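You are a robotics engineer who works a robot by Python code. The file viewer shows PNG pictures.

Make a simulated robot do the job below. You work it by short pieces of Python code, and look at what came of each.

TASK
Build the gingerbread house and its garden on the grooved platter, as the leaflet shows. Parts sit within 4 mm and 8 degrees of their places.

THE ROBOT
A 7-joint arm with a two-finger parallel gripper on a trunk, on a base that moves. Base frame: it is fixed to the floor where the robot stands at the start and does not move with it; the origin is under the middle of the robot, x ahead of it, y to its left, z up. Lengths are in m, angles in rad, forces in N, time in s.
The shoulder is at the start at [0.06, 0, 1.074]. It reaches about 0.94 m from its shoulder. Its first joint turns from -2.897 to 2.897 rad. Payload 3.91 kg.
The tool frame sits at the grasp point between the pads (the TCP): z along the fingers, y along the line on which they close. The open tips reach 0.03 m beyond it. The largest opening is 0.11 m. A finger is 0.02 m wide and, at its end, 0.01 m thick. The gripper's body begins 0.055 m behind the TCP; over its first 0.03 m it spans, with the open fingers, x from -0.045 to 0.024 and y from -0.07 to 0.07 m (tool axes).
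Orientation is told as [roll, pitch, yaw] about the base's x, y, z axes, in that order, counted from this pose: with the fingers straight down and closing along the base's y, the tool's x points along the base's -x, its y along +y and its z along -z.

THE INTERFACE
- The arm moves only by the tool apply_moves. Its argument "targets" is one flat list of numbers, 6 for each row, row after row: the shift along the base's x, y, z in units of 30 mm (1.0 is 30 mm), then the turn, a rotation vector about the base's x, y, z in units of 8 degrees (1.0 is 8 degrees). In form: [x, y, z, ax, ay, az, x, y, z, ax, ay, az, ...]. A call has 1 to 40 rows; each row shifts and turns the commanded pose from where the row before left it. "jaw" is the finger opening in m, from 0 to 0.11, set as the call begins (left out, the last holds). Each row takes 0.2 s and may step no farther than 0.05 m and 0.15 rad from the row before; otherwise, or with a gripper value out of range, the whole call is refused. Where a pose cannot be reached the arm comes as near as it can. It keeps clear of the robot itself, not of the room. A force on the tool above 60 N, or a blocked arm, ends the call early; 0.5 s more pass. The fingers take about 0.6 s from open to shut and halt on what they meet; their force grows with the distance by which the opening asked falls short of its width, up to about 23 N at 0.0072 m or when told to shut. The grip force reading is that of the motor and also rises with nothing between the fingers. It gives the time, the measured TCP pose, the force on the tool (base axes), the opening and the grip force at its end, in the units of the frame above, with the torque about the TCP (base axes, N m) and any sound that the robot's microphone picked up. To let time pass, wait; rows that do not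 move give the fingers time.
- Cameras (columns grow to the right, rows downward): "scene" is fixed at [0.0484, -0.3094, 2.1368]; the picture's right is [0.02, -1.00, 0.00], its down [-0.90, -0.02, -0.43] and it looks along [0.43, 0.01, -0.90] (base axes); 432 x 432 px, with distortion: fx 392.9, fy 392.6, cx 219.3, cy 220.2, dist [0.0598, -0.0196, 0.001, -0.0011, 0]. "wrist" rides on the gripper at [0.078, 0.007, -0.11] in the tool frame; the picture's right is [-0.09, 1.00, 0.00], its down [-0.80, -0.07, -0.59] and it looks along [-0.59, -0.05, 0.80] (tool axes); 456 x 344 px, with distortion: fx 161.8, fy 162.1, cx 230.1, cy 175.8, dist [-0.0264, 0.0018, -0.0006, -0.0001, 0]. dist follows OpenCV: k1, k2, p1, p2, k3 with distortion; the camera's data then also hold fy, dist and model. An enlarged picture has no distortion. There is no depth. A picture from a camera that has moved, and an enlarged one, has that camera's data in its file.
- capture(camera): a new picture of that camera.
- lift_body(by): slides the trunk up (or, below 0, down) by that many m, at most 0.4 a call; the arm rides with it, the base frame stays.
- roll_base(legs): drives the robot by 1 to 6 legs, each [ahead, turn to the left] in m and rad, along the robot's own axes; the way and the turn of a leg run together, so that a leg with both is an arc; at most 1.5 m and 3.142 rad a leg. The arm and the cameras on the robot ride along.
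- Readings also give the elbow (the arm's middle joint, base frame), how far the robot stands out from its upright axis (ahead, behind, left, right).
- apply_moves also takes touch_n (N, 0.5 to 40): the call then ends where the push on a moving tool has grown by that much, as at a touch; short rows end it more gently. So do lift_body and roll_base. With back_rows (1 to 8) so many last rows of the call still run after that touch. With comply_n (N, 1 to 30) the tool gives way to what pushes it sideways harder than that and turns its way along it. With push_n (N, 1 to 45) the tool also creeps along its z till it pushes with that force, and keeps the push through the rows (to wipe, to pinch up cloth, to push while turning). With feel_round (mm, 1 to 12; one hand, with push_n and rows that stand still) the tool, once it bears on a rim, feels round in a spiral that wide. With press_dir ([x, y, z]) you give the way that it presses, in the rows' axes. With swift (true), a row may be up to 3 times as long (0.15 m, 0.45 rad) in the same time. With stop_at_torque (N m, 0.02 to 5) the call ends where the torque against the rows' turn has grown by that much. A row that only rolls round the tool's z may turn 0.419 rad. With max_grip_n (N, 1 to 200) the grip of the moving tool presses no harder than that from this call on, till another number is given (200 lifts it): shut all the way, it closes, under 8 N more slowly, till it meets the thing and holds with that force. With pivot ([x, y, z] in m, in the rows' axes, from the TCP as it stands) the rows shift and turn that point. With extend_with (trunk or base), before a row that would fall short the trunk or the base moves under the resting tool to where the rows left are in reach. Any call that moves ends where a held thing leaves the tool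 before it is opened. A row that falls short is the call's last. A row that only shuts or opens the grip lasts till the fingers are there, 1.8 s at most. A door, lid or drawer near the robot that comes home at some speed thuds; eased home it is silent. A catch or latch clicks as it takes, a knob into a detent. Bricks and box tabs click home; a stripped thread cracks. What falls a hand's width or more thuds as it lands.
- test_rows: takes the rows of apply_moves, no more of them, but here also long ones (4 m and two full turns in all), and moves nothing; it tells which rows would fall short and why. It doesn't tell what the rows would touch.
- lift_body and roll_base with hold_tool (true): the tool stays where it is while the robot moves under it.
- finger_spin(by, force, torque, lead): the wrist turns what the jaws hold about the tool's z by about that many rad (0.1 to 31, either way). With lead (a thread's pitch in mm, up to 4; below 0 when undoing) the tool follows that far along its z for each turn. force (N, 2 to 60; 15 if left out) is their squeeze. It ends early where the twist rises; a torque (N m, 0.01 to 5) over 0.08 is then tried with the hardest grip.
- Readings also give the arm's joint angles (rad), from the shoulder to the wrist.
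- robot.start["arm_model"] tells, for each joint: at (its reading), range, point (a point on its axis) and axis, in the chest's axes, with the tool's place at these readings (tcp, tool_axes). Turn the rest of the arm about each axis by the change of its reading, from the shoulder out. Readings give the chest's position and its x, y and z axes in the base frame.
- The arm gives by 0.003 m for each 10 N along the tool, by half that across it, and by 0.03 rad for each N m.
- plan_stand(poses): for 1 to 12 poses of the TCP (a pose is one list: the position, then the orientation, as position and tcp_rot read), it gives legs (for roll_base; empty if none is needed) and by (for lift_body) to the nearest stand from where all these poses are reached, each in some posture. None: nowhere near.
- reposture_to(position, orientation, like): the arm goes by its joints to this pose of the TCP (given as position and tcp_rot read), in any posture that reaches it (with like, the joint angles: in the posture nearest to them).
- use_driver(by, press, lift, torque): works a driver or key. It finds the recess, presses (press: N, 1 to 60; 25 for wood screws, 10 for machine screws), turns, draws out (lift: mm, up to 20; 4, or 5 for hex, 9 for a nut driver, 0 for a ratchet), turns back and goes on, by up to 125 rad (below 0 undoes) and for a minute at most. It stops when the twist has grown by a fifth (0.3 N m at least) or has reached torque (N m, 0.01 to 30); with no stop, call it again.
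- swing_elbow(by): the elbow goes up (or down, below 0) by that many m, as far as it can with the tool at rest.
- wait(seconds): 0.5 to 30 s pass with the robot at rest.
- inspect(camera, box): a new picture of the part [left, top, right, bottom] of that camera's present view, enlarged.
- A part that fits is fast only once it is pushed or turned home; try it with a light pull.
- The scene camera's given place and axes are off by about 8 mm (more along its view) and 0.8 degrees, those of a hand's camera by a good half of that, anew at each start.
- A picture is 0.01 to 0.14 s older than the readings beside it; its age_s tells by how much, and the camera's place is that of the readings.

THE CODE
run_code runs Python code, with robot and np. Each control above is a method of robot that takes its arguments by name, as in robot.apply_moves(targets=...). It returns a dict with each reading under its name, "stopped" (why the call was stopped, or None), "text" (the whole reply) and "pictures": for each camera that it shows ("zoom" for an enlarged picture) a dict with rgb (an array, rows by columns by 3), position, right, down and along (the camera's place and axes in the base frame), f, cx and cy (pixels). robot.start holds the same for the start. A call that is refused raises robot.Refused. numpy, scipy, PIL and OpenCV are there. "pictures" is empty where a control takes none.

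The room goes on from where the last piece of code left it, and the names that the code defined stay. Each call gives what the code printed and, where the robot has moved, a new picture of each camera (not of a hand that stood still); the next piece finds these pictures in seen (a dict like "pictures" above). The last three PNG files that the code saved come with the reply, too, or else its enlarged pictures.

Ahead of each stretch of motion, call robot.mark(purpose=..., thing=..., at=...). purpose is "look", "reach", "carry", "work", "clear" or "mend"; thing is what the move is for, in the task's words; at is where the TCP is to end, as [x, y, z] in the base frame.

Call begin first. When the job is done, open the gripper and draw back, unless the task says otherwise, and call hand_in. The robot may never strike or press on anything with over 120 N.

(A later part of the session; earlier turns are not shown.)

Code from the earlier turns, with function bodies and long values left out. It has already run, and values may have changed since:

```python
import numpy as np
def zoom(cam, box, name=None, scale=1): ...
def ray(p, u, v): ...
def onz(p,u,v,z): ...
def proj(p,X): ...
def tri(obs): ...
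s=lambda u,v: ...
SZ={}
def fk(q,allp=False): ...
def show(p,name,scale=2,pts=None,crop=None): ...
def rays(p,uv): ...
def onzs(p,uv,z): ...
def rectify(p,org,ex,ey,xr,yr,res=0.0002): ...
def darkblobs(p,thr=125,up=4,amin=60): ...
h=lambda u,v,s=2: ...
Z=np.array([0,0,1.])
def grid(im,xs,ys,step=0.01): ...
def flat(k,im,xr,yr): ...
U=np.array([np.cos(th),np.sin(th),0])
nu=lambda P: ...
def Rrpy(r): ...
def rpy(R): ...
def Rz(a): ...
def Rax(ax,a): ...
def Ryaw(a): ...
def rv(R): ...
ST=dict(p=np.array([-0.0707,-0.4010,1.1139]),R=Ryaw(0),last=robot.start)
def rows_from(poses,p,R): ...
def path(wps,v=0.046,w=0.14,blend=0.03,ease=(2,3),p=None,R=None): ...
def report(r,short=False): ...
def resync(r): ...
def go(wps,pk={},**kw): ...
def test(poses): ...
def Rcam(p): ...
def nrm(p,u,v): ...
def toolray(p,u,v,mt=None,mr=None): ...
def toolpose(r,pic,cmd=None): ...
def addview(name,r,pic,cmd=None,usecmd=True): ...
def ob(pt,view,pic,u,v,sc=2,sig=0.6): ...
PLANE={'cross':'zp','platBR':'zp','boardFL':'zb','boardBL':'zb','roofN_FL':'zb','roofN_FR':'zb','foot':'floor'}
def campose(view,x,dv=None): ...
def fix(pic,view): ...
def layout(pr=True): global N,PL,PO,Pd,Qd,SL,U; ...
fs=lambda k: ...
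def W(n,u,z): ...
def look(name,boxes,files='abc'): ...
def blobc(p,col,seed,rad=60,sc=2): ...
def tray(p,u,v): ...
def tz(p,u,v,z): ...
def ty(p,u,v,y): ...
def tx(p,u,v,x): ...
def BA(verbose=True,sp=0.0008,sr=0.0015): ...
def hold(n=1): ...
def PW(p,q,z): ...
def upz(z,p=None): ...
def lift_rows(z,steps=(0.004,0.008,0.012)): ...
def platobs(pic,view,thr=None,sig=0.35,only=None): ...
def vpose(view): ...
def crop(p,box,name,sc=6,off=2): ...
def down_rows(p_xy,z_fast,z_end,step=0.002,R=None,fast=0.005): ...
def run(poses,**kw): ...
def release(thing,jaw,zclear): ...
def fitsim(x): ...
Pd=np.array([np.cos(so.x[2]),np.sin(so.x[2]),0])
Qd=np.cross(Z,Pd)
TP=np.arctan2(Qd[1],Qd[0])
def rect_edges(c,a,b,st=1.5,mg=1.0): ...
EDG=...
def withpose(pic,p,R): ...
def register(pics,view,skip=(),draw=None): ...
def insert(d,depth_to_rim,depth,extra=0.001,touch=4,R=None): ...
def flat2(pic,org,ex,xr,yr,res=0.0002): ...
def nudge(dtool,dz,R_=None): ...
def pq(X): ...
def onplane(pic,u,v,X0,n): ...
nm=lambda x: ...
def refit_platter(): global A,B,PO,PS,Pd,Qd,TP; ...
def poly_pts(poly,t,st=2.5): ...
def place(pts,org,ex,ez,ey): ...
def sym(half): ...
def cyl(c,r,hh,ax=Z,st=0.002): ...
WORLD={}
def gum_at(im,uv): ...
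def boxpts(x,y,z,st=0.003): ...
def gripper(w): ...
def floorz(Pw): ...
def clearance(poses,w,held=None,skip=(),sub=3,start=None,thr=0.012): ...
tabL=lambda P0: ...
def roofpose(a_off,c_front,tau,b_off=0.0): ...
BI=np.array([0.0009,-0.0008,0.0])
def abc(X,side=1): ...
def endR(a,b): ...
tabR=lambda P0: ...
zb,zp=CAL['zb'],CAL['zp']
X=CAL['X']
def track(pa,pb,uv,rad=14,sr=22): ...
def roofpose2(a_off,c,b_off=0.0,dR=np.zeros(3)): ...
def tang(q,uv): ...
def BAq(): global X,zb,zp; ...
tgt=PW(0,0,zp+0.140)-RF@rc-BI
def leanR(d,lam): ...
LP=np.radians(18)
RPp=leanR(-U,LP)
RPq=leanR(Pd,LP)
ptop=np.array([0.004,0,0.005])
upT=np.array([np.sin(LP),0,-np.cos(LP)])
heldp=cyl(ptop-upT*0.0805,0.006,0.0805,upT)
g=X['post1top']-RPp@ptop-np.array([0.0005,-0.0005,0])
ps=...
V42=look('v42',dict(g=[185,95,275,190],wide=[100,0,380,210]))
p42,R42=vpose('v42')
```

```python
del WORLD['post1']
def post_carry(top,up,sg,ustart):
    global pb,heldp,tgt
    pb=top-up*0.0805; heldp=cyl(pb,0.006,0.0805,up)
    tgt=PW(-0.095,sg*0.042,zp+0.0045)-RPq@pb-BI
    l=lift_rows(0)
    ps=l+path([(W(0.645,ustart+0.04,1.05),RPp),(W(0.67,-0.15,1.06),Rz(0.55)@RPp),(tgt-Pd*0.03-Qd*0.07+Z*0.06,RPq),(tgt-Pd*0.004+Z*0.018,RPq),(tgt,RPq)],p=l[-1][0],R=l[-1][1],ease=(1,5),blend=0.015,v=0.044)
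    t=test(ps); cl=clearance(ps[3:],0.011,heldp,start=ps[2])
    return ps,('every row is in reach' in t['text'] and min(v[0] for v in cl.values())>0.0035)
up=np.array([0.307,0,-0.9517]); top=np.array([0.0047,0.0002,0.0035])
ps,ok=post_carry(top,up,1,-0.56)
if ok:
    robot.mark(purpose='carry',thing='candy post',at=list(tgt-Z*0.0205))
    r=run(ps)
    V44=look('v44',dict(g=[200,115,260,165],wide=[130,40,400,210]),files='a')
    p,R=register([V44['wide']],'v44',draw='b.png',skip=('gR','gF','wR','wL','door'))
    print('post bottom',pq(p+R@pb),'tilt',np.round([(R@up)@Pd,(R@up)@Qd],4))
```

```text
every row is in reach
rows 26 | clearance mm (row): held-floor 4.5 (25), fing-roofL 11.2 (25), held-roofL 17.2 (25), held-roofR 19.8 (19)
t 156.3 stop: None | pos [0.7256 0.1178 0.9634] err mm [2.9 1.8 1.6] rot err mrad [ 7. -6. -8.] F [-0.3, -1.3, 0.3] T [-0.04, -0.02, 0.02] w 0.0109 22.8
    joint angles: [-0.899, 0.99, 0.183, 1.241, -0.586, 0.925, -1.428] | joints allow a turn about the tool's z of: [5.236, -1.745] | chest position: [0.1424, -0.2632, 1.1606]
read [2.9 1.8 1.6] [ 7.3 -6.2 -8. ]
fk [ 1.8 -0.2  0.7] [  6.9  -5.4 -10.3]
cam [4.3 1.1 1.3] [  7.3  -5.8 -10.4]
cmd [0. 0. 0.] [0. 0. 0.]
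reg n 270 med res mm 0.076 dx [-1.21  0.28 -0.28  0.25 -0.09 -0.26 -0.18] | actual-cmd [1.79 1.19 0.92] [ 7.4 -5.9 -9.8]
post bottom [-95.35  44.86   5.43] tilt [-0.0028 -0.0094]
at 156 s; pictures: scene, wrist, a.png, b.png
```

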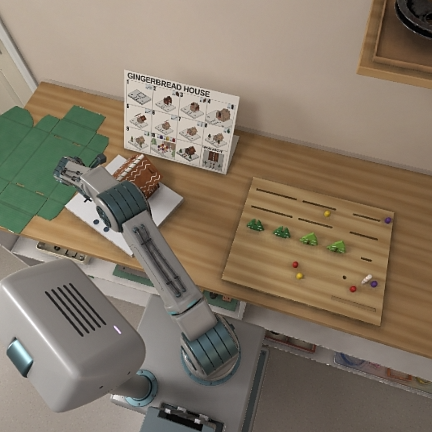

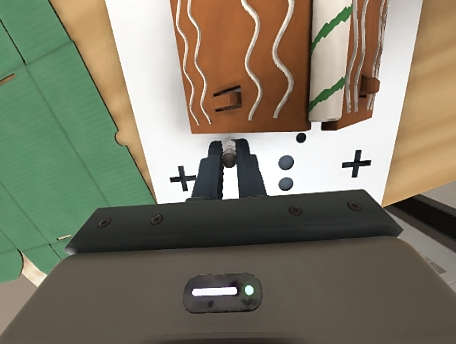

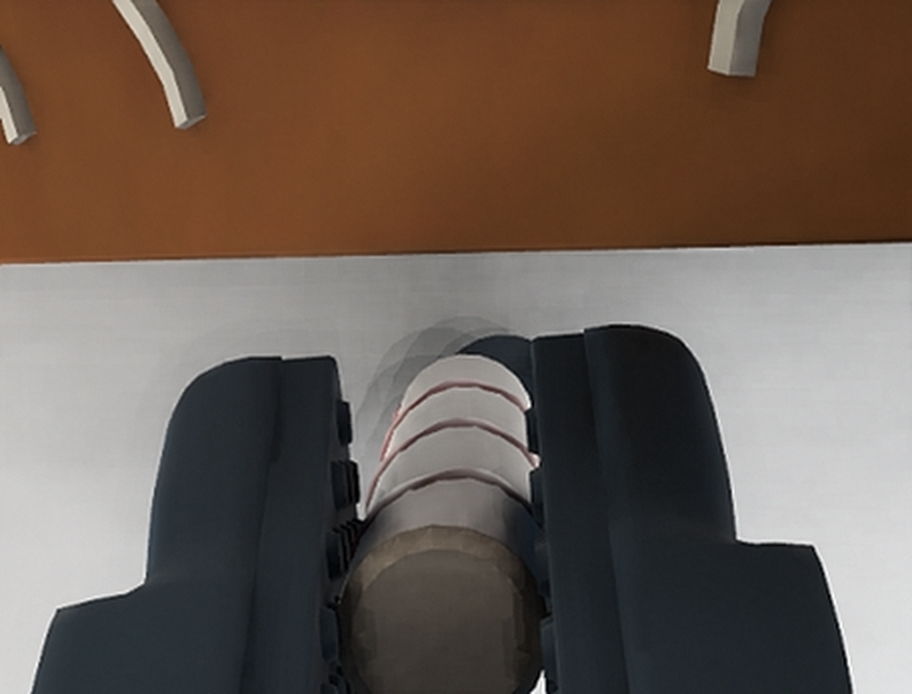

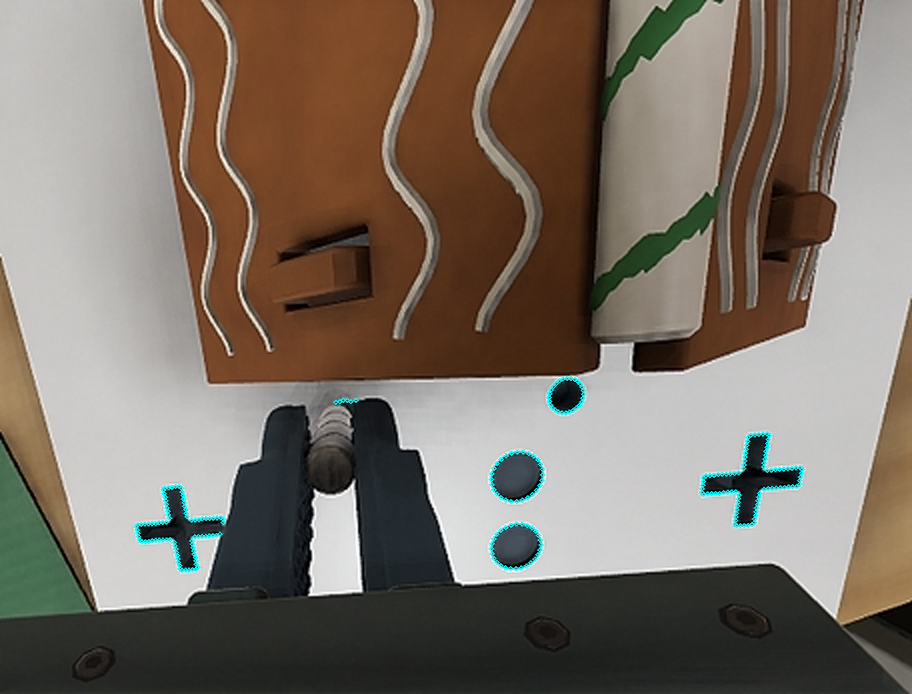

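```python
def circ(c,r,ax=Z,n=24):
    e1=np.cross(ax,[0.3,0.5,0.1]); e1/=np.linalg.norm(e1); e2=np.cross(ax,e1); return np.array([c+r*(np.cos(a)*e1+np.sin(a)*e2) for a in np.linspace(0,2*np.pi,n,endpoint=False)])
def wnudge(d,dz):
    d=np.array([d[0],d[1],0.]); return run([(ST['p']+d*0.7-Z*dz*0.5,ST['R']),(ST['p']+d-Z*dz,ST['R'])])
e=PW(-0.095,0.042,0)-(p+R@pb)
r=wnudge(e*0.7,0.003)
V45=look('v45',dict(g=[200,115,260,165],wide=[130,40,400,210]),files='a')
p,R=register([V45['wide']],'v45',skip=('gR','gF','wR','wL','door'))
print('post bottom',pq(p+R@pb))
show(V45['g'],'a.png',2,proj(withpose(V45['g'],p,R),np.vstack([circ(p+R@(pb+up*0.0012),0.0059,R@up),circ(PW(-.095,.042,zp),0.00645,n=12)])))
```

```text
t 156.9 stop: None | pos [0.7244 0.1145 0.9596] err mm [2.6 0.3 0.8] rot err mrad [  9.  -6. -11.] F [0.1, 0.4, -1.5] T [0.04, 0.0, -0.01] w 0.0109 22.7
    joint angles: [-0.897, 0.988, 0.182, 1.255, -0.59, 0.915, -1.422] | joints allow a turn about the tool's z of: [5.236, -1.745] | chest position: [0.1424, -0.2633, 1.1606]
read [2.6 0.3 0.8] [  8.6  -5.9 -10.7]
fk [ 1.4 -1.1  0.9] [  6.2  -5.1 -10.8]
cam [3.8 1.2 1. ] [  9.1  -6.6 -10.3]
cmd [0. 0. 0.] [0. 0. 0.]
reg n 267 med res mm 0.079 dx [-0.8   0.54  0.18  0.38 -0.07  0.58 -0.19] | actual-cmd [1.82 0.68 1.05] [  8.3  -5.9 -10. ]
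post bottom [-94.83  42.52   2.55]
at 157 s; pictures: scene, wrist, a.png
```

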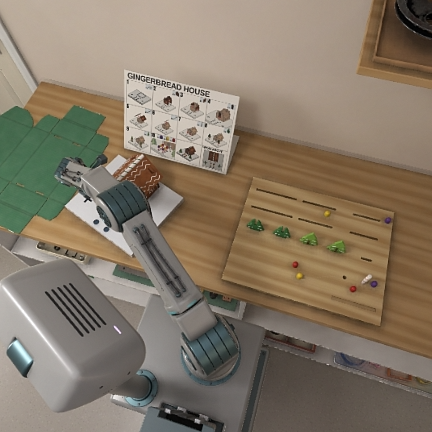

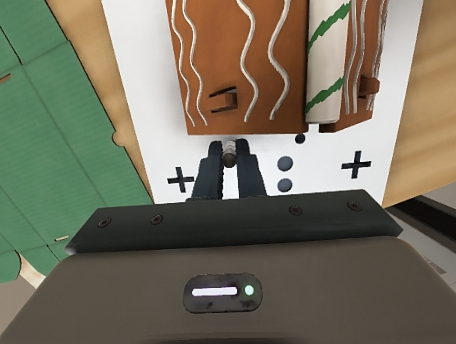

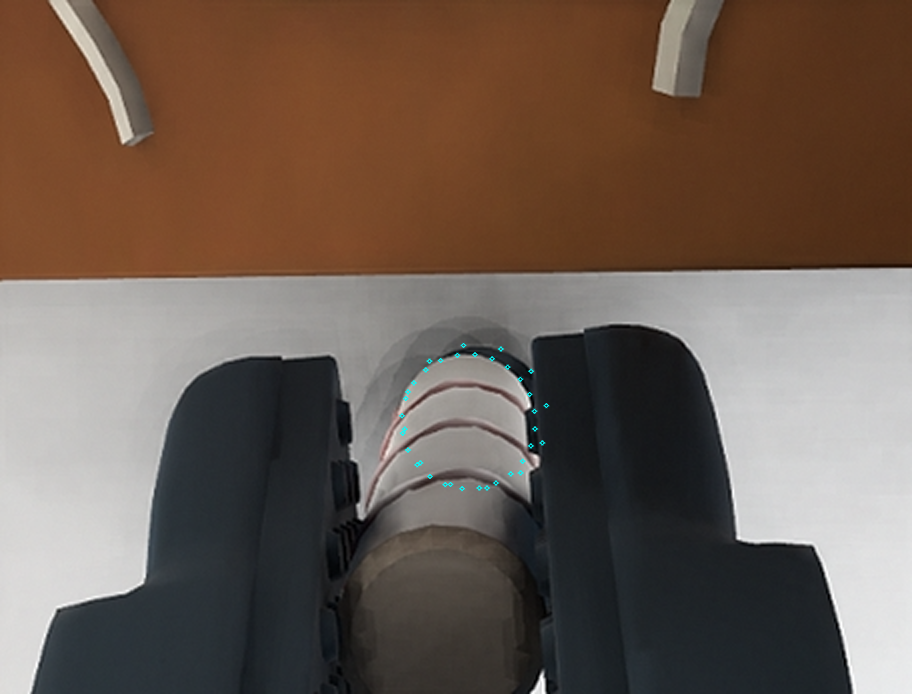

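```python
e=PW(-0.095,0.042,0)-(p+R@pb)
r=insert(e,0.0025,0.016,touch=3)
V46=look('v46',dict(g=[200,115,260,165],wide=[130,40,400,210]),files='a')
p,R=register([V46['wide']],'v46',skip=('gR','gF','wR','wL','door'))
print('post bottom',pq(p+R@pb))
```

```text
t 159.4 stop: stopped in row 9: the force on the tool changed by as much as was asked; the commanded pose now lies on the row's line, as far along as the tool got | pos [0.7226 0.1148 0.9415] err mm [1.3 0.9 0.8] rot err mrad [  8.  -7. -11.] F [0.5, 0.3, 0.1] T [0.03, -0.03, -0.01] w 0.0109 23.4
read [1.3 0.9 0.8] [  8.1  -6.7 -10.7]
fk [ 1.7 -1.1  0.9] [  6.6  -6.9 -10.7]
cam [4.6 1.3 0.2] [  7.9  -7.6 -10.8]
cmd [0. 0. 0.] [0. 0. 0.]
reg n 249 med res mm 0.078 dx [-1.12  0.17 -0.61  0.31  0.04  0.31 -0.2 ] | actual-cmd [1.42 0.56 0.01] [  7.8  -7.  -10.4]
post bottom [-95.16  41.69 -16.58]
at 159 s; pictures: scene, wrist, a.png
```

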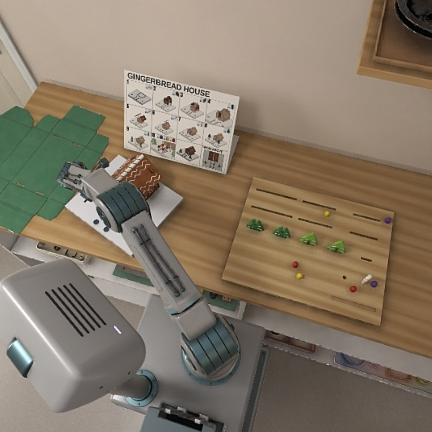

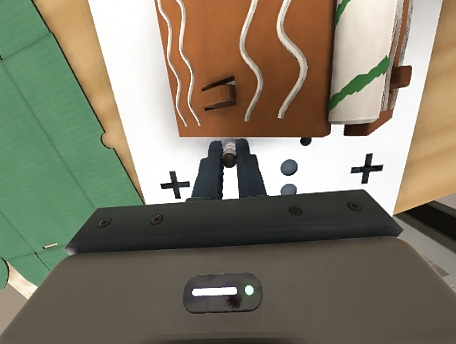

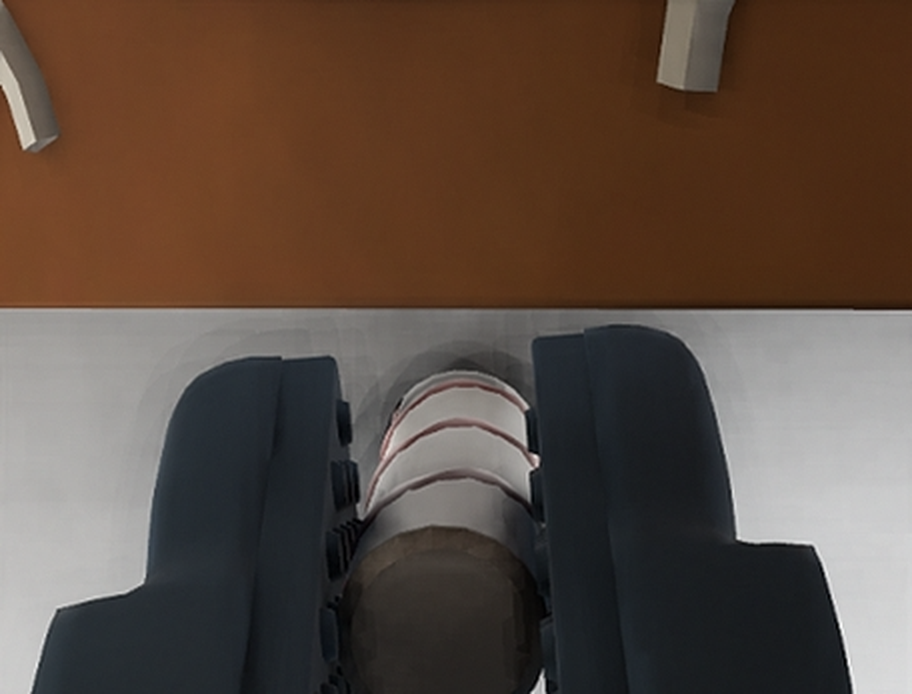

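```python
WORLD['postL']=cyl(PW(-.095,.042,zp),0.006,0.0645)
g=X['post2top']-RPp@ptop-np.array([0.001,-0.0005,-0.001]); print(nu(X['post2top']))
p0,R0_=ST['p'],ST['R']
ps=path([(p0-R0_[:,2]*0.06,R0_),(upz(1.035,p0)-Pd*0.04-Qd*0.09,R0_),(W(0.66,-0.15,1.05),Rz(0.55)@RPp),(upz(1.005,g)+U*0.02,RPp),(g,RPp)],ease=(2,4),blend=0.015,v=0.045)
t=test(ps); cl=clearance(ps,0.026)
if 'every row is in reach' in t['text'] and min(v[0] for v in cl.values())>0.004:
    release('candy post',0.026,1.03)
    robot.mark(purpose='reach',thing='candy post',at=list(g))
    r=run(ps)
    V47=look('v47',dict(g=[200,125,260,175],wide=[100,0,380,210]))
    SZ['h14']=zoom('scene',[84,150,156,222],'c.png',2)
```

```text
[ 0.6397 -0.6221  0.9344]
every row is in reach
rows 27 | clearance mm (row): fing-postL 4.9 (1), fing-post2 5.4 (25)
t 159.7 stop: None | pos [0.7225 0.114  0.9419] err mm [1.2 0.1 1.2] rot err mrad [  7.  -6. -11.] F [-0.1, 0.6, -0.3] T [0.0, 0.0, 0.0] w 0.0259 0.1
    mean force: [-0.17, -0.54, 0.32] | joint angles: [-0.902, 1.016, 0.173, 1.258, -0.6, 0.885, -1.407] | joints allow a turn about the tool's z of: [5.236, -1.745] | chest position: [0.1424, -0.2633, 1.1605]
t 165.5 stop: None | pos [ 0.4562 -0.7621  0.9394] err mm [-0.4 -0.9  0.5] rot err mrad [ 2.  0. -6.] F [-0.1, 0.8, 0.1] T [0.0, 0.02, -0.01] w 0.0259 0.2
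    joint angles: [0.604, 0.763, -0.175, 1.833, -0.326, 0.365, -1.988] | joints allow a turn about the tool's z of: [6.283, -1.571] | chest position: [0.1429, -0.2621, 1.1607]
read [-0.4 -0.9  0.5] [ 2.3  0.4 -6.4]
fk [ 0.2 -1.  -0.3] [ 2.  -0.  -6.4]
cam [ 0.7 -1.9  0.6] [ 1.9 -1.3 -4.2]
cmd [0. 0. 0.] [0. 0. 0.]
at 166 s; pictures: scene, wrist, a.png, b.png, c.png
```

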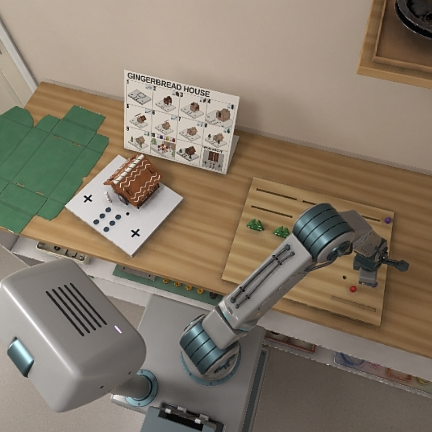

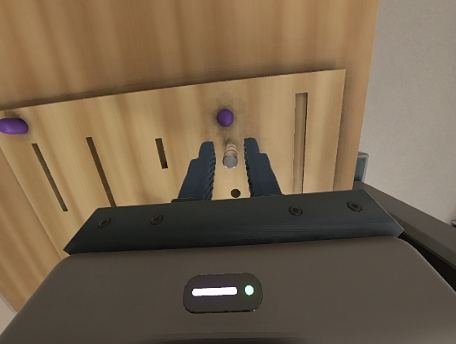

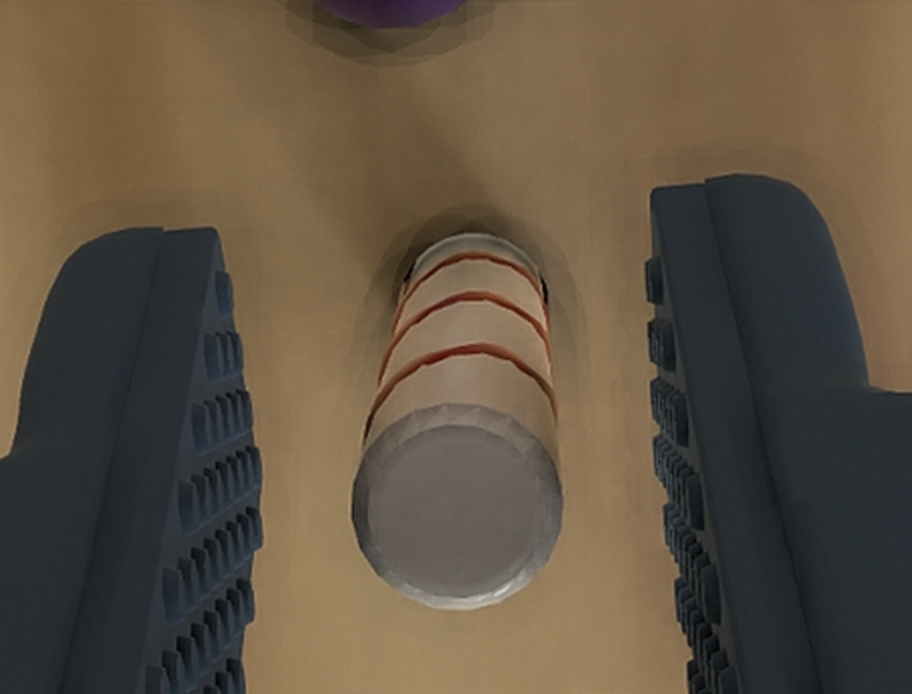

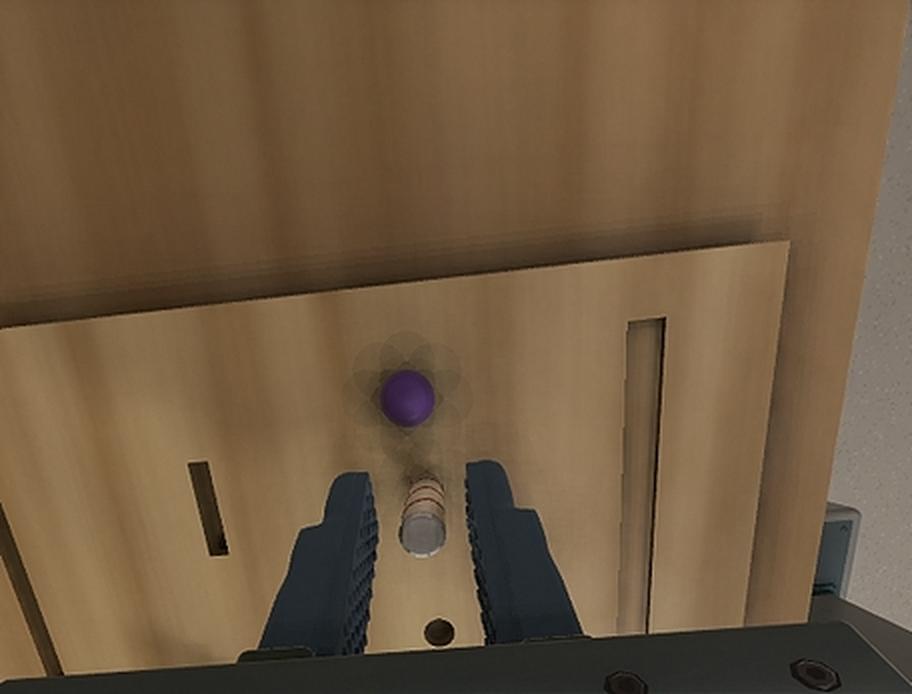

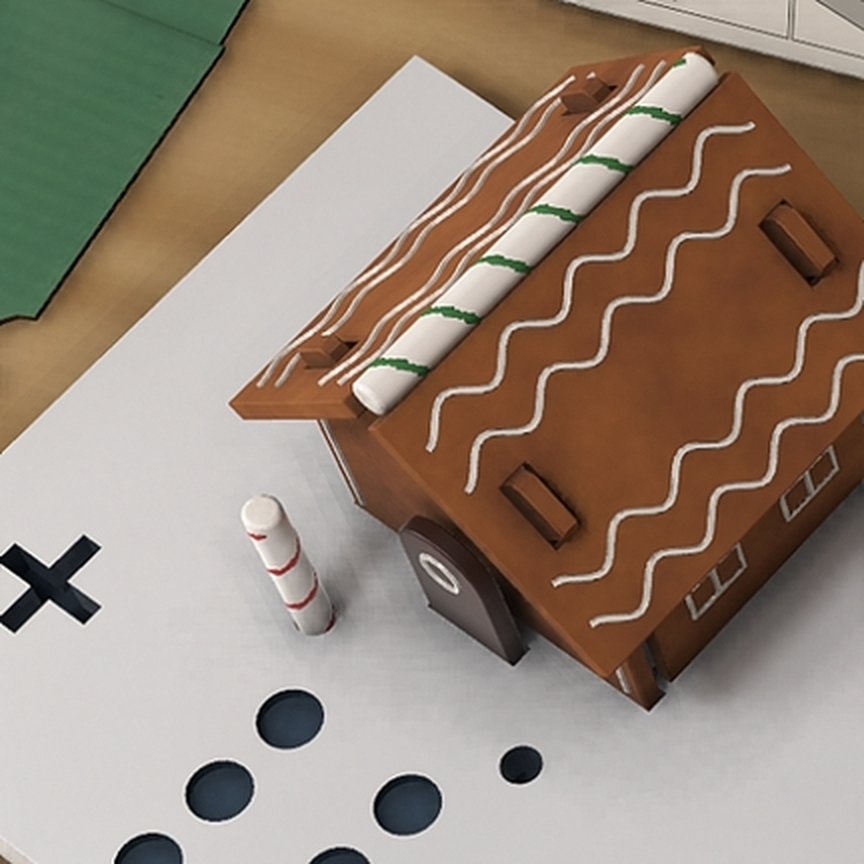

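```python
V47['pur']=zoom('wrist',[195,92,255,142]); V47['farp']=zoom('wrist',[0,100,80,160])
for k,uv in [('door_BR',(188,463)),('door_FR',(208,461)),('door_BL',(209,556)),('door_FL',(229,554))]: ob(k,'v47',V47['wide'],*uv)
ob('post2top','v47',V47['g'],457,511,sig=1.5)
ob('rod_FR','v47',V47['wide'],667,316); ob('rod_FR','v42',V42['wide'],682,83); ob('rod_FR','s',SZ['post'],660,685,sig=1); PLANE['rod_FR']='zb'
r=run(hold(1),jaw=0.0)
V48=look('v48',dict(g=[200,125,260,175]),files='c')
BAq(); p47,R47=vpose('v47')
top=R47.T@(X['post2top']-p47); up=R47.T@Z; print(top,up); top[1]=0.0002; up[1]=0
del WORLD['post2']
BI=np.array([0.0015,0.0003,0.0005])
ps,ok=post_carry(top,up,-1,-0.62)
if ok:
    robot.mark(purpose='carry',thing='candy post',at=list(tgt-Z*0.0205))
    r=run(ps)
    V49=look('v49',dict(g=[200,115,260,165],wide=[60,40,330,210]),files='a')
    p,R=register([V49['wide']],'v49',draw='b.png',skip=('gR','gF','wR','wL','door','pL'))
    print('post bottom',pq(p+R@pb),'tilt',np.round([(R@up)@Pd,(R@up)@Qd],4))
    show(V49['g'],'a.png',2,proj(withpose(V49['g'],p,R),np.vstack([circ(p+R@(pb+up*0.0012),0.0059,R@up),circ(PW(-.095,-.042,zp),0.00645,n=12)])))
```

```text
t 166.1 stop: None | pos [ 0.4563 -0.7623  0.9395] err mm [-0.3 -1.1  0.6] rot err mrad [ 2. -1. -6.] F [0.6, 0.3, -0.7] T [0.01, 0.0, 0.01] w 0.0107 23.0
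    mean force: [-0.04, -0.07, 0.31] | joint angles: [0.604, 0.763, -0.175, 1.833, -0.326, 0.365, -1.988] | joints allow a turn about the tool's z of: [6.283, -1.571] | chest position: [0.1429, -0.262, 1.1607]
read [-0.3 -1.1  0.6] [ 1.8 -1.5 -5.8]
fk [ 0.2 -0.9 -0.3] [ 2.   0.  -6.4]
cam [ 0.9 -1.9  0.7] [ 1.4 -1.6 -4. ]
cmd [0. 0. 0.] [0. 0. 0.]
cost 38.8 n 203 scene [-1.2 -2.8  6.3 10.9 -5.6 -7.6] wrist [-0.9  1.5 11.7 -8.5  5.3  7.4] sd [0.2 0.4 0.4 0.9 0.8 0.7] zp zb [0.875  0.8651] [0.0007 0.0006] fing [-0.37  0.33  0.83]
platter [ 0.7821  0.023  -0.6086  1.0003] 0.00011442649323756271
[0.0026 0.0007 0.0055] [ 0.3068 -0.0002 -0.9518]
every row is in reach
rows 25 | clearance mm (row): held-floor 4.0 (24), fing-roofR 7.6 (24), held-roofR 15.2 (24)
t 172.1 stop: None | pos [0.6761 0.0451 0.9633] err mm [ 0.9 -0.1 -0.6] rot err mrad [  3.  -1. -13.] F [0.0, 0.2, 0.0] T [0.0, 0.01, -0.01] w 0.0107 22.9
    joint angles: [-0.805, 0.808, 0.229, 1.634, -0.71, 0.759, -1.288] | joints allow a turn about the tool's z of: [5.585, -1.92] | chest position: [0.143, -0.2616, 1.1606]
read [ 0.9 -0.1 -0.6] [  3.   -0.7 -13.2]
fk [0.9 0.8 0.6] [  4.8  -0.7 -11.8]
cam [2.3 0.5 0.8] [  5.    0.9 -12.7]
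cmd [0. 0. 0.] [0. 0. 0.]
reg n 254 med res mm 0.081 dx [-0.71 -1.02 -0.3  -0.44  0.2  -0.96 -0.19] | actual-cmd [ 0.66 -0.65 -0.04] [  3.8   0.  -13.5]
post bottom [-95.34 -43.05   3.95] tilt [-0.0002 -0.0031]
at 172 s; pictures: scene, wrist, c.png, b.png, a.png
```

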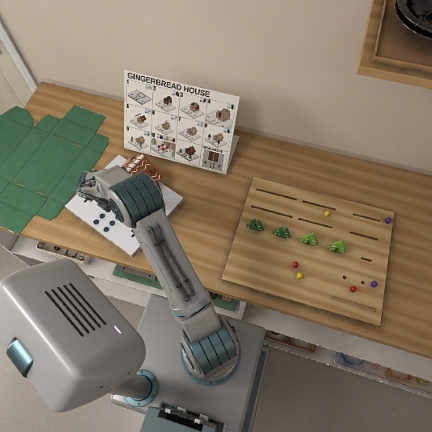

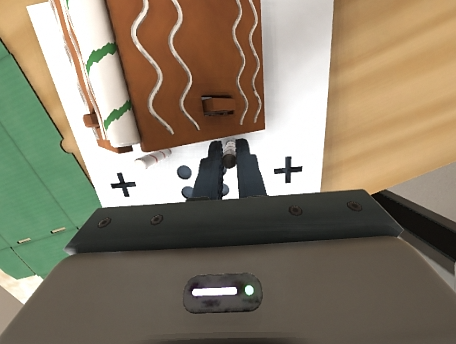

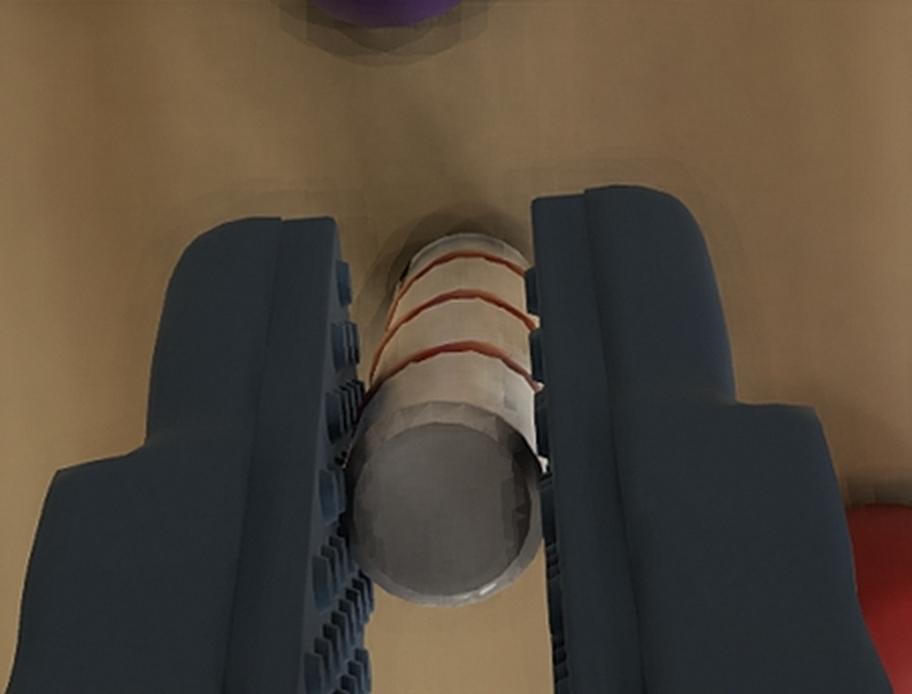

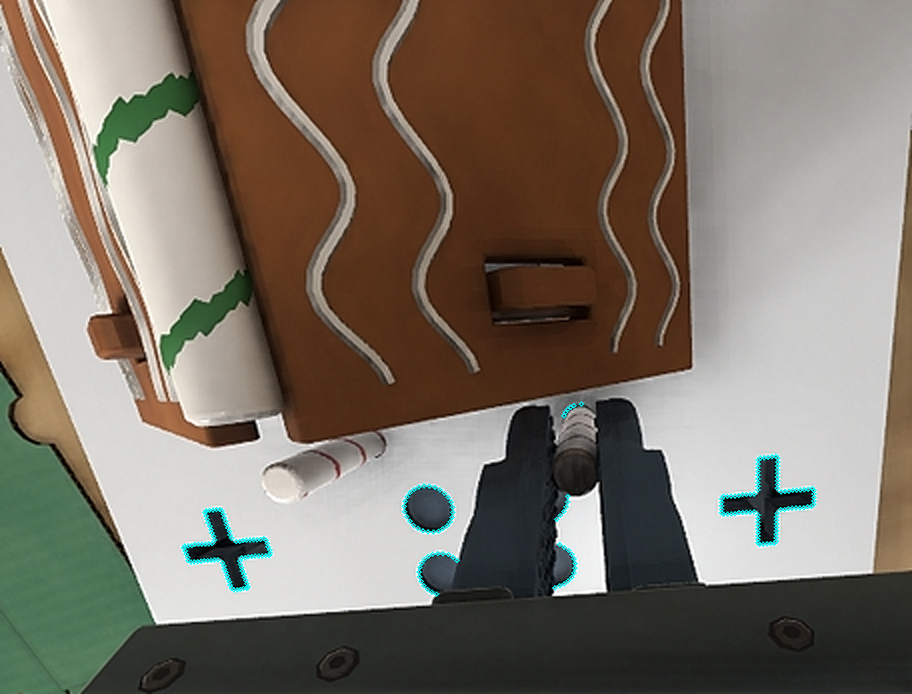

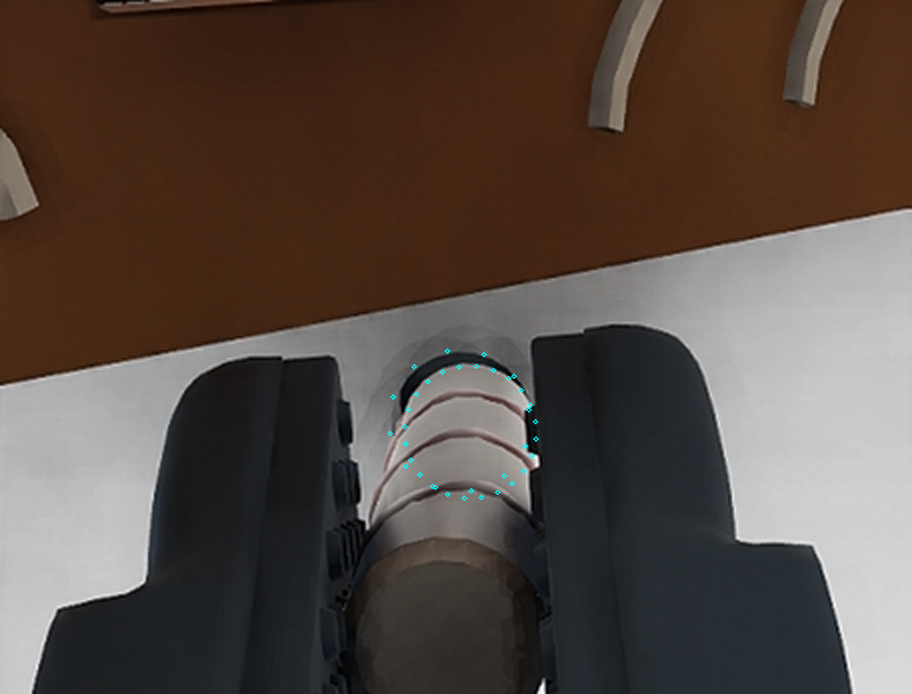

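```python
e=PW(-0.095,-0.042,0)-(p+R@pb)
r=wnudge(e*0.7,0.002)
V50=look('v50',dict(g=[200,115,260,165],wide=[60,40,330,210]),files='')
p,R=register([V50['wide']],'v50',skip=('gR','gF','wR','wL','door','pL'))
b=pq(p+R@pb); print('post bottom',b); e=PW(-0.095,-0.042,0)-(p+R@pb)
if np.linalg.norm(e[:2])<0.001:
    r=insert(e*0.8,b[2]/1000,0.016,touch=3)
    V51=look('v51',dict(g=[200,115,260,165],wide=[60,40,330,210]),files='a')
    p,R=register([V51['wide']],'v51',skip=('gR','gF','wR','wL','door','pL'))
    print('post bottom',pq(p+R@pb))
```

```text
t 172.8 stop: None | pos [0.6751 0.0457 0.9621] err mm [-0.7 -0.   0.2] rot err mrad [  3.  -1. -11.] F [-0.1, -0.6, 0.2] T [-0.01, 0.0, 0.01] w 0.0107 23.0
    joint angles: [-0.805, 0.812, 0.227, 1.632, -0.712, 0.757, -1.286] | joints allow a turn about the tool's z of: [5.585, -1.92] | chest position: [0.143, -0.2616, 1.1606]
read [-0.7 -0.   0.2] [  3.   -0.7 -11.2]
fk [ 1.2 -0.1  0.9] [  4.2  -1.6 -13.2]
cam [ 0.5 -0.7  1.2] [  4.8   2.  -13.9]
cmd [0. 0. 0.] [0. 0. 0.]
reg n 252 med res mm 0.089 dx [-0.22 -0.53 -0.16 -0.12  0.01 -0.01 -0.19] | actual-cmd [ 0.14 -0.82  0.6 ] [  3.9  -0.1 -12.8]
post bottom [-95.43 -42.75   2.59]
t 174.1 stop: stopped in row 4: the force on the tool changed by as much as was asked; the commanded pose now lies on the row's line, as far along as the tool got | pos [0.6765 0.0469 0.9585] err mm [0.1 0.9 0.2] rot err mrad [  3.  -1. -11.] F [0.1, -0.3, 1.5] T [0.0, -0.01, 0.0] w 0.0107 23.7
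read [0.1 0.9 0.2] [  3.   -0.7 -11.2]
fk [1.9 1.2 1.1] [  3.9  -2.2 -12.2]
cam [3.4 0.9 1. ] [  3.6  -0.9 -12.1]
cmd [0. 0. 0.] [0. 0. 0.]
reg n 251 med res mm 0.082 dx [-0.76 -0.2  -0.24 -0.31  0.21 -0.75 -0.2 ] | actual-cmd [1.02 0.8  0.54] [  3.2  -1.  -12.6]
post bottom [-95.19 -40.31  -1.06]
at 174 s; pictures: scene, wrist, a.png
```

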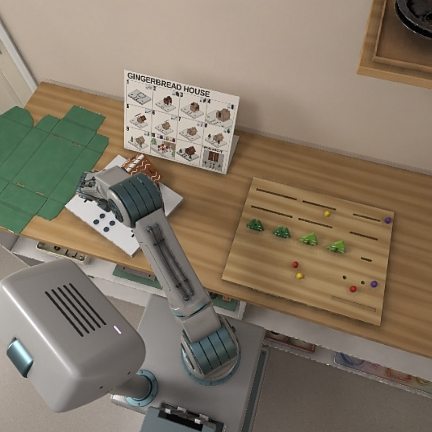

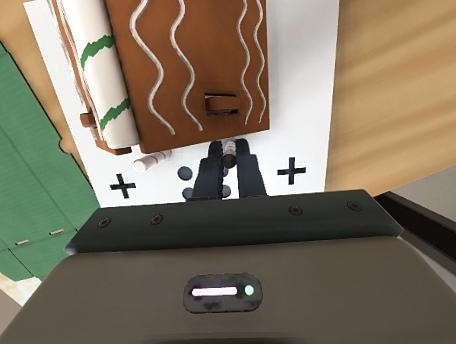

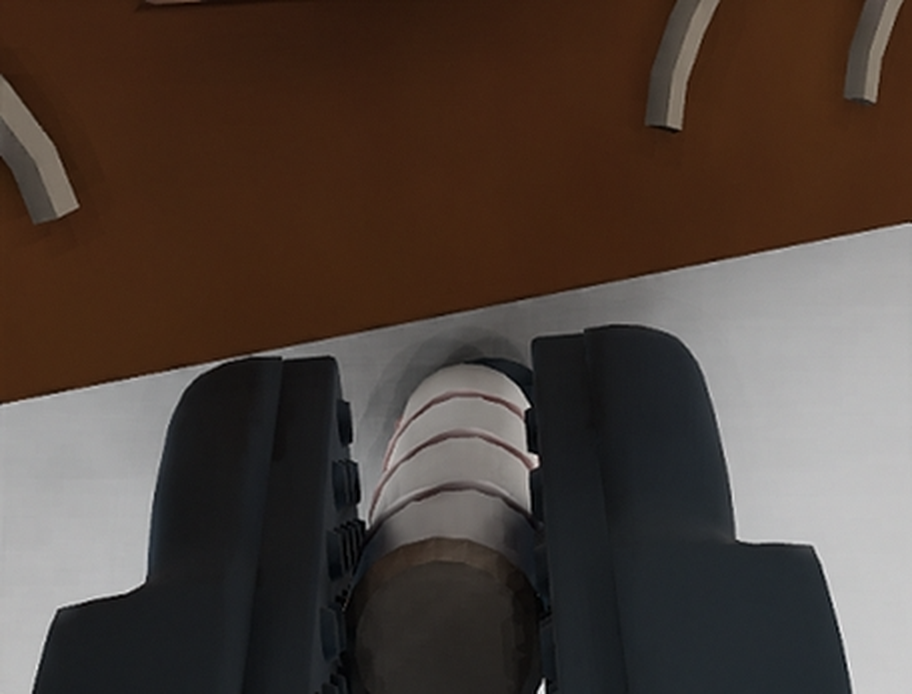

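```python
robot.mark(purpose='mend',thing='candy post',at=list(ST['p']-Z*0.015))
xy=ST['p']-Qd*0.001; z0=ST['p'][2]
ps=[(upz(z0+0.0003,xy),ST['R'])]+[(upz(z0-dz/1000,xy),ST['R']) for dz in [0.5,2,4,7,10,12,14,15.5]]
r=run(ps,touch_n=5)
V52=look('v52',dict(g=[200,115,260,165],wide=[60,40,330,210]),files='a')
p,R=register([V52['wide']],'v52',skip=('gR','gF','wR','wL','door','pL'))
print('post bottom',pq(p+R@pb))
```

```text
t 175.7 stop: stopped in row 5: the force on the tool changed by as much as was asked; the commanded pose now lies on the row's line, as far along as the tool got | pos [0.6771 0.046  0.9584] err mm [0.9 0.3 0. ] rot err mrad [  1.   0. -12.] F [0.0, -0.3, 0.9] T [-0.01, 0.04, 0.0] w 0.0107 23.6
read [0.9 0.3 0. ] [  1.4   0.4 -11.8]
fk [ 0.8  0.9 -0. ] [  4.4   0.9 -11.6]
cam [ 2.6  1.  -0.1] [  5.1   0.7 -12.6]
cmd [0. 0. 0.] [0. 0. 0.]
reg n 248 med res mm 0.076 dx [-0.48 -0.91 -0.36 -0.06 -0.07 -0.8  -0.19] | actual-cmd [ 0.96 -0.21 -0.4 ] [  3.6   0.6 -12.8]
post bottom [-94.79 -41.56  -1.91]
at 176 s; pictures: scene, wrist, a.png
```

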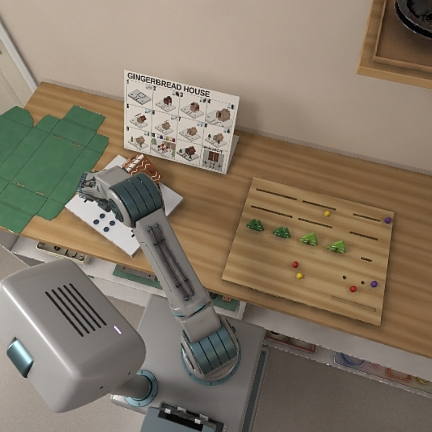

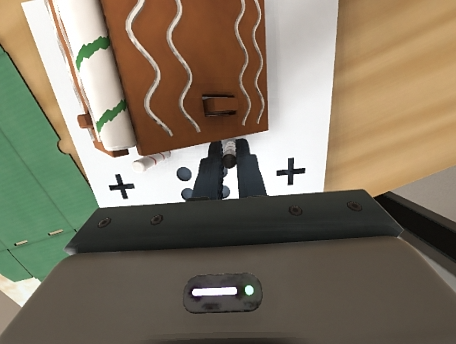

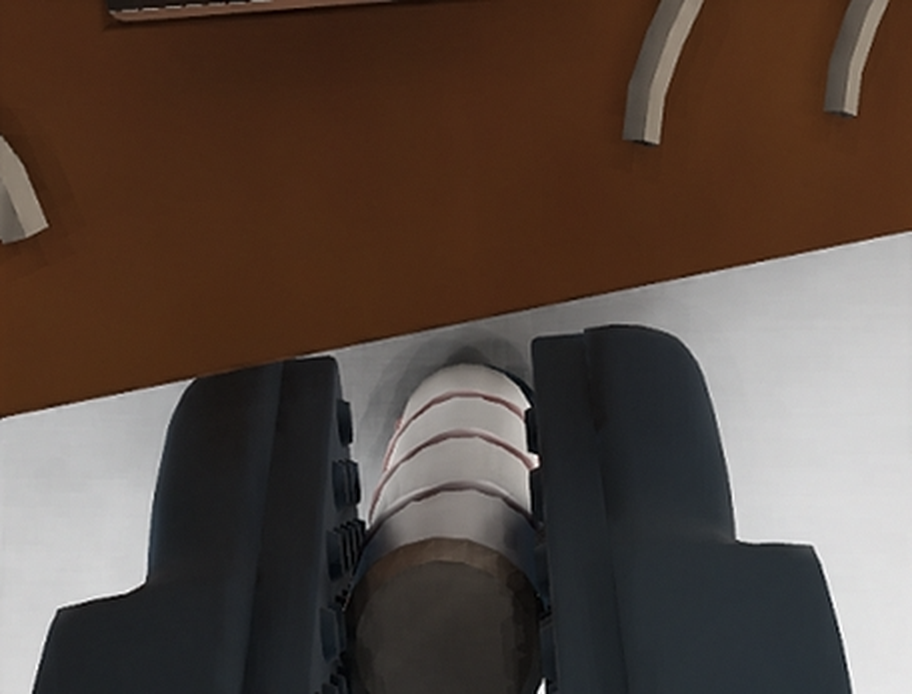

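```python
import inspect as _i
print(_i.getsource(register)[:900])
pics=look('v53',{'e':[190,25,270,85],'f':[185,110,275,178],'w':[60,0,400,200]})
```

```text
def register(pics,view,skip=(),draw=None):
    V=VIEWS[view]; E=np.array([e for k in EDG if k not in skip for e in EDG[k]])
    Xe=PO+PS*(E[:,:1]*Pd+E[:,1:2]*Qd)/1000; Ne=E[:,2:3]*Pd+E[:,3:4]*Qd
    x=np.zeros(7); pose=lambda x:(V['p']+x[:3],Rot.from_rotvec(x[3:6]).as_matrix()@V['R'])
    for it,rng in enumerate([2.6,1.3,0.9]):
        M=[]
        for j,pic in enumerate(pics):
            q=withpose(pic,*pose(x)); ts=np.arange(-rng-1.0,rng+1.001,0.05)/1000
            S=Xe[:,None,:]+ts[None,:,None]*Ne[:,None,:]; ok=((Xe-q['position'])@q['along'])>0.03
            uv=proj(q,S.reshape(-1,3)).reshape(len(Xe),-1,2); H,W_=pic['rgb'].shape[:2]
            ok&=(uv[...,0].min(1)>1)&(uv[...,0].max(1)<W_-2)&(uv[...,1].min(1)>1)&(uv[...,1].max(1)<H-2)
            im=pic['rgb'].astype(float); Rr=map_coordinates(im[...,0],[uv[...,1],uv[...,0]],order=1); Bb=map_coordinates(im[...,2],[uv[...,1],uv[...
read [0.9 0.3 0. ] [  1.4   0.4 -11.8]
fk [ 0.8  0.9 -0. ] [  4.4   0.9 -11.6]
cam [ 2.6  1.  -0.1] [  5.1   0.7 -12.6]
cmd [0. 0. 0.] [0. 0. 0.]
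at 176 s; pictures: a.png, b.png, c.png
```

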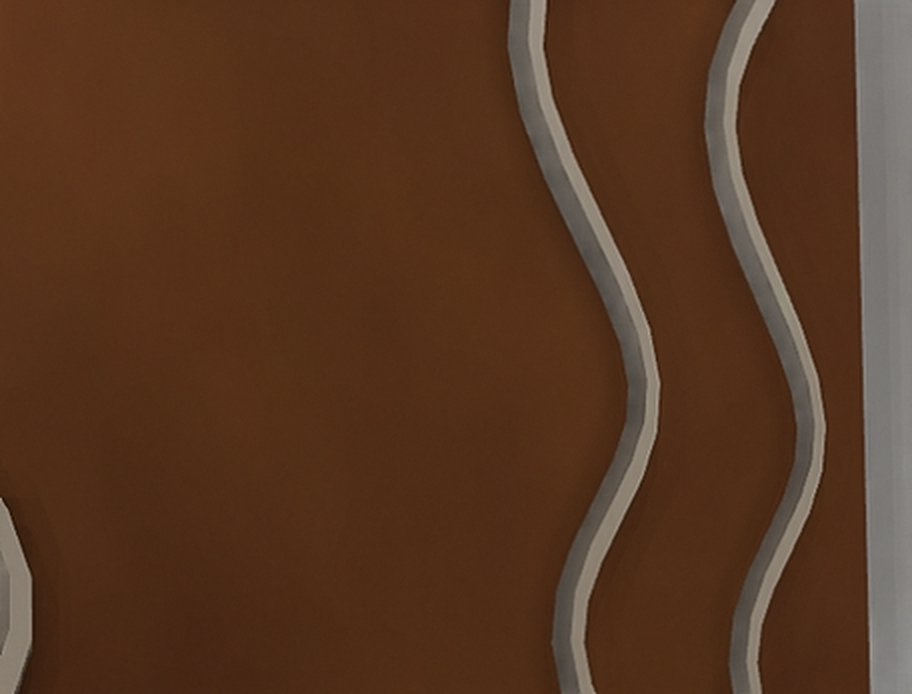

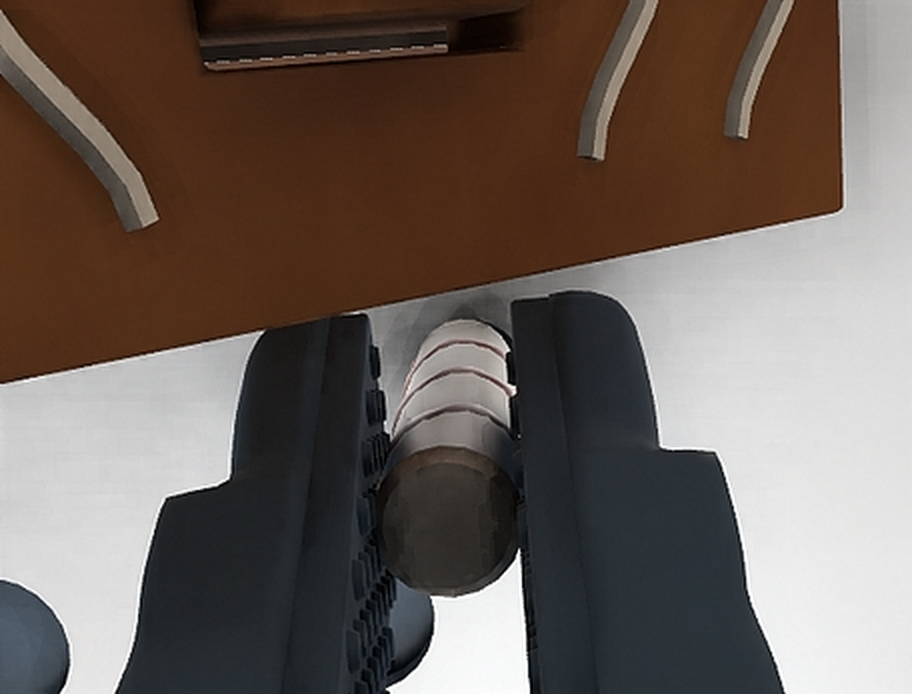

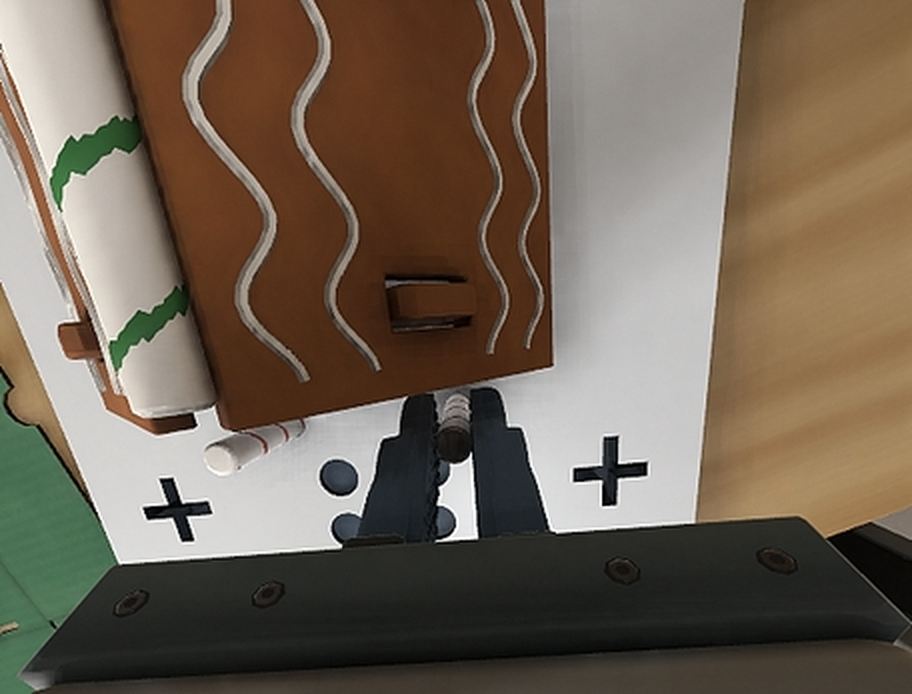

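```python
z1=zoom('wrist',[216,130,246,152],'a.png',2)
p,R=register([pics['w'],pics['f']],'v53',skip=('gR','gF','wR','wL','door','pL','pR'))
print(pq(p+R@pb), pq(p))
q=withpose(z1,p,R)
hole=np.array([PW(-.095+0.0068*np.cos(a),-.042+0.0068*np.sin(a),zp) for a in np.linspace(0,2*np.pi,40)])
print(proj(q,hole[::5])*2)
print(EDG.keys())
```

```text
reg n 263 med res mm 0.152 dx [-0.27 -0.71 -0.   -2.49  0.61  0.02 -0.15] | actual-cmd [ 1.17 -0.   -0.04] [  1.1   1.3 -12. ]
[-94.67 -41.47  -1.55] [-98.93 -41.24  83.4 ]
[[452.0877 340.1569]
 [341.143  402.0192]
 [309.502  524.6164]
 [374.9098 631.7745]
 [496.4163 659.3585]
 [601.0734 591.1168]
 [625.2104 467.2315]
 [552.2076 363.2416]]
dict_keys(['gR', 'gF', 'wL', 'wR', 'door', 'pL', 'pR', 'tL', 'tR', 'dL0', 'dR0', 'dL1', 'dR1', 'dL2', 'dR2'])
at 176 s; pictures: a.png
```

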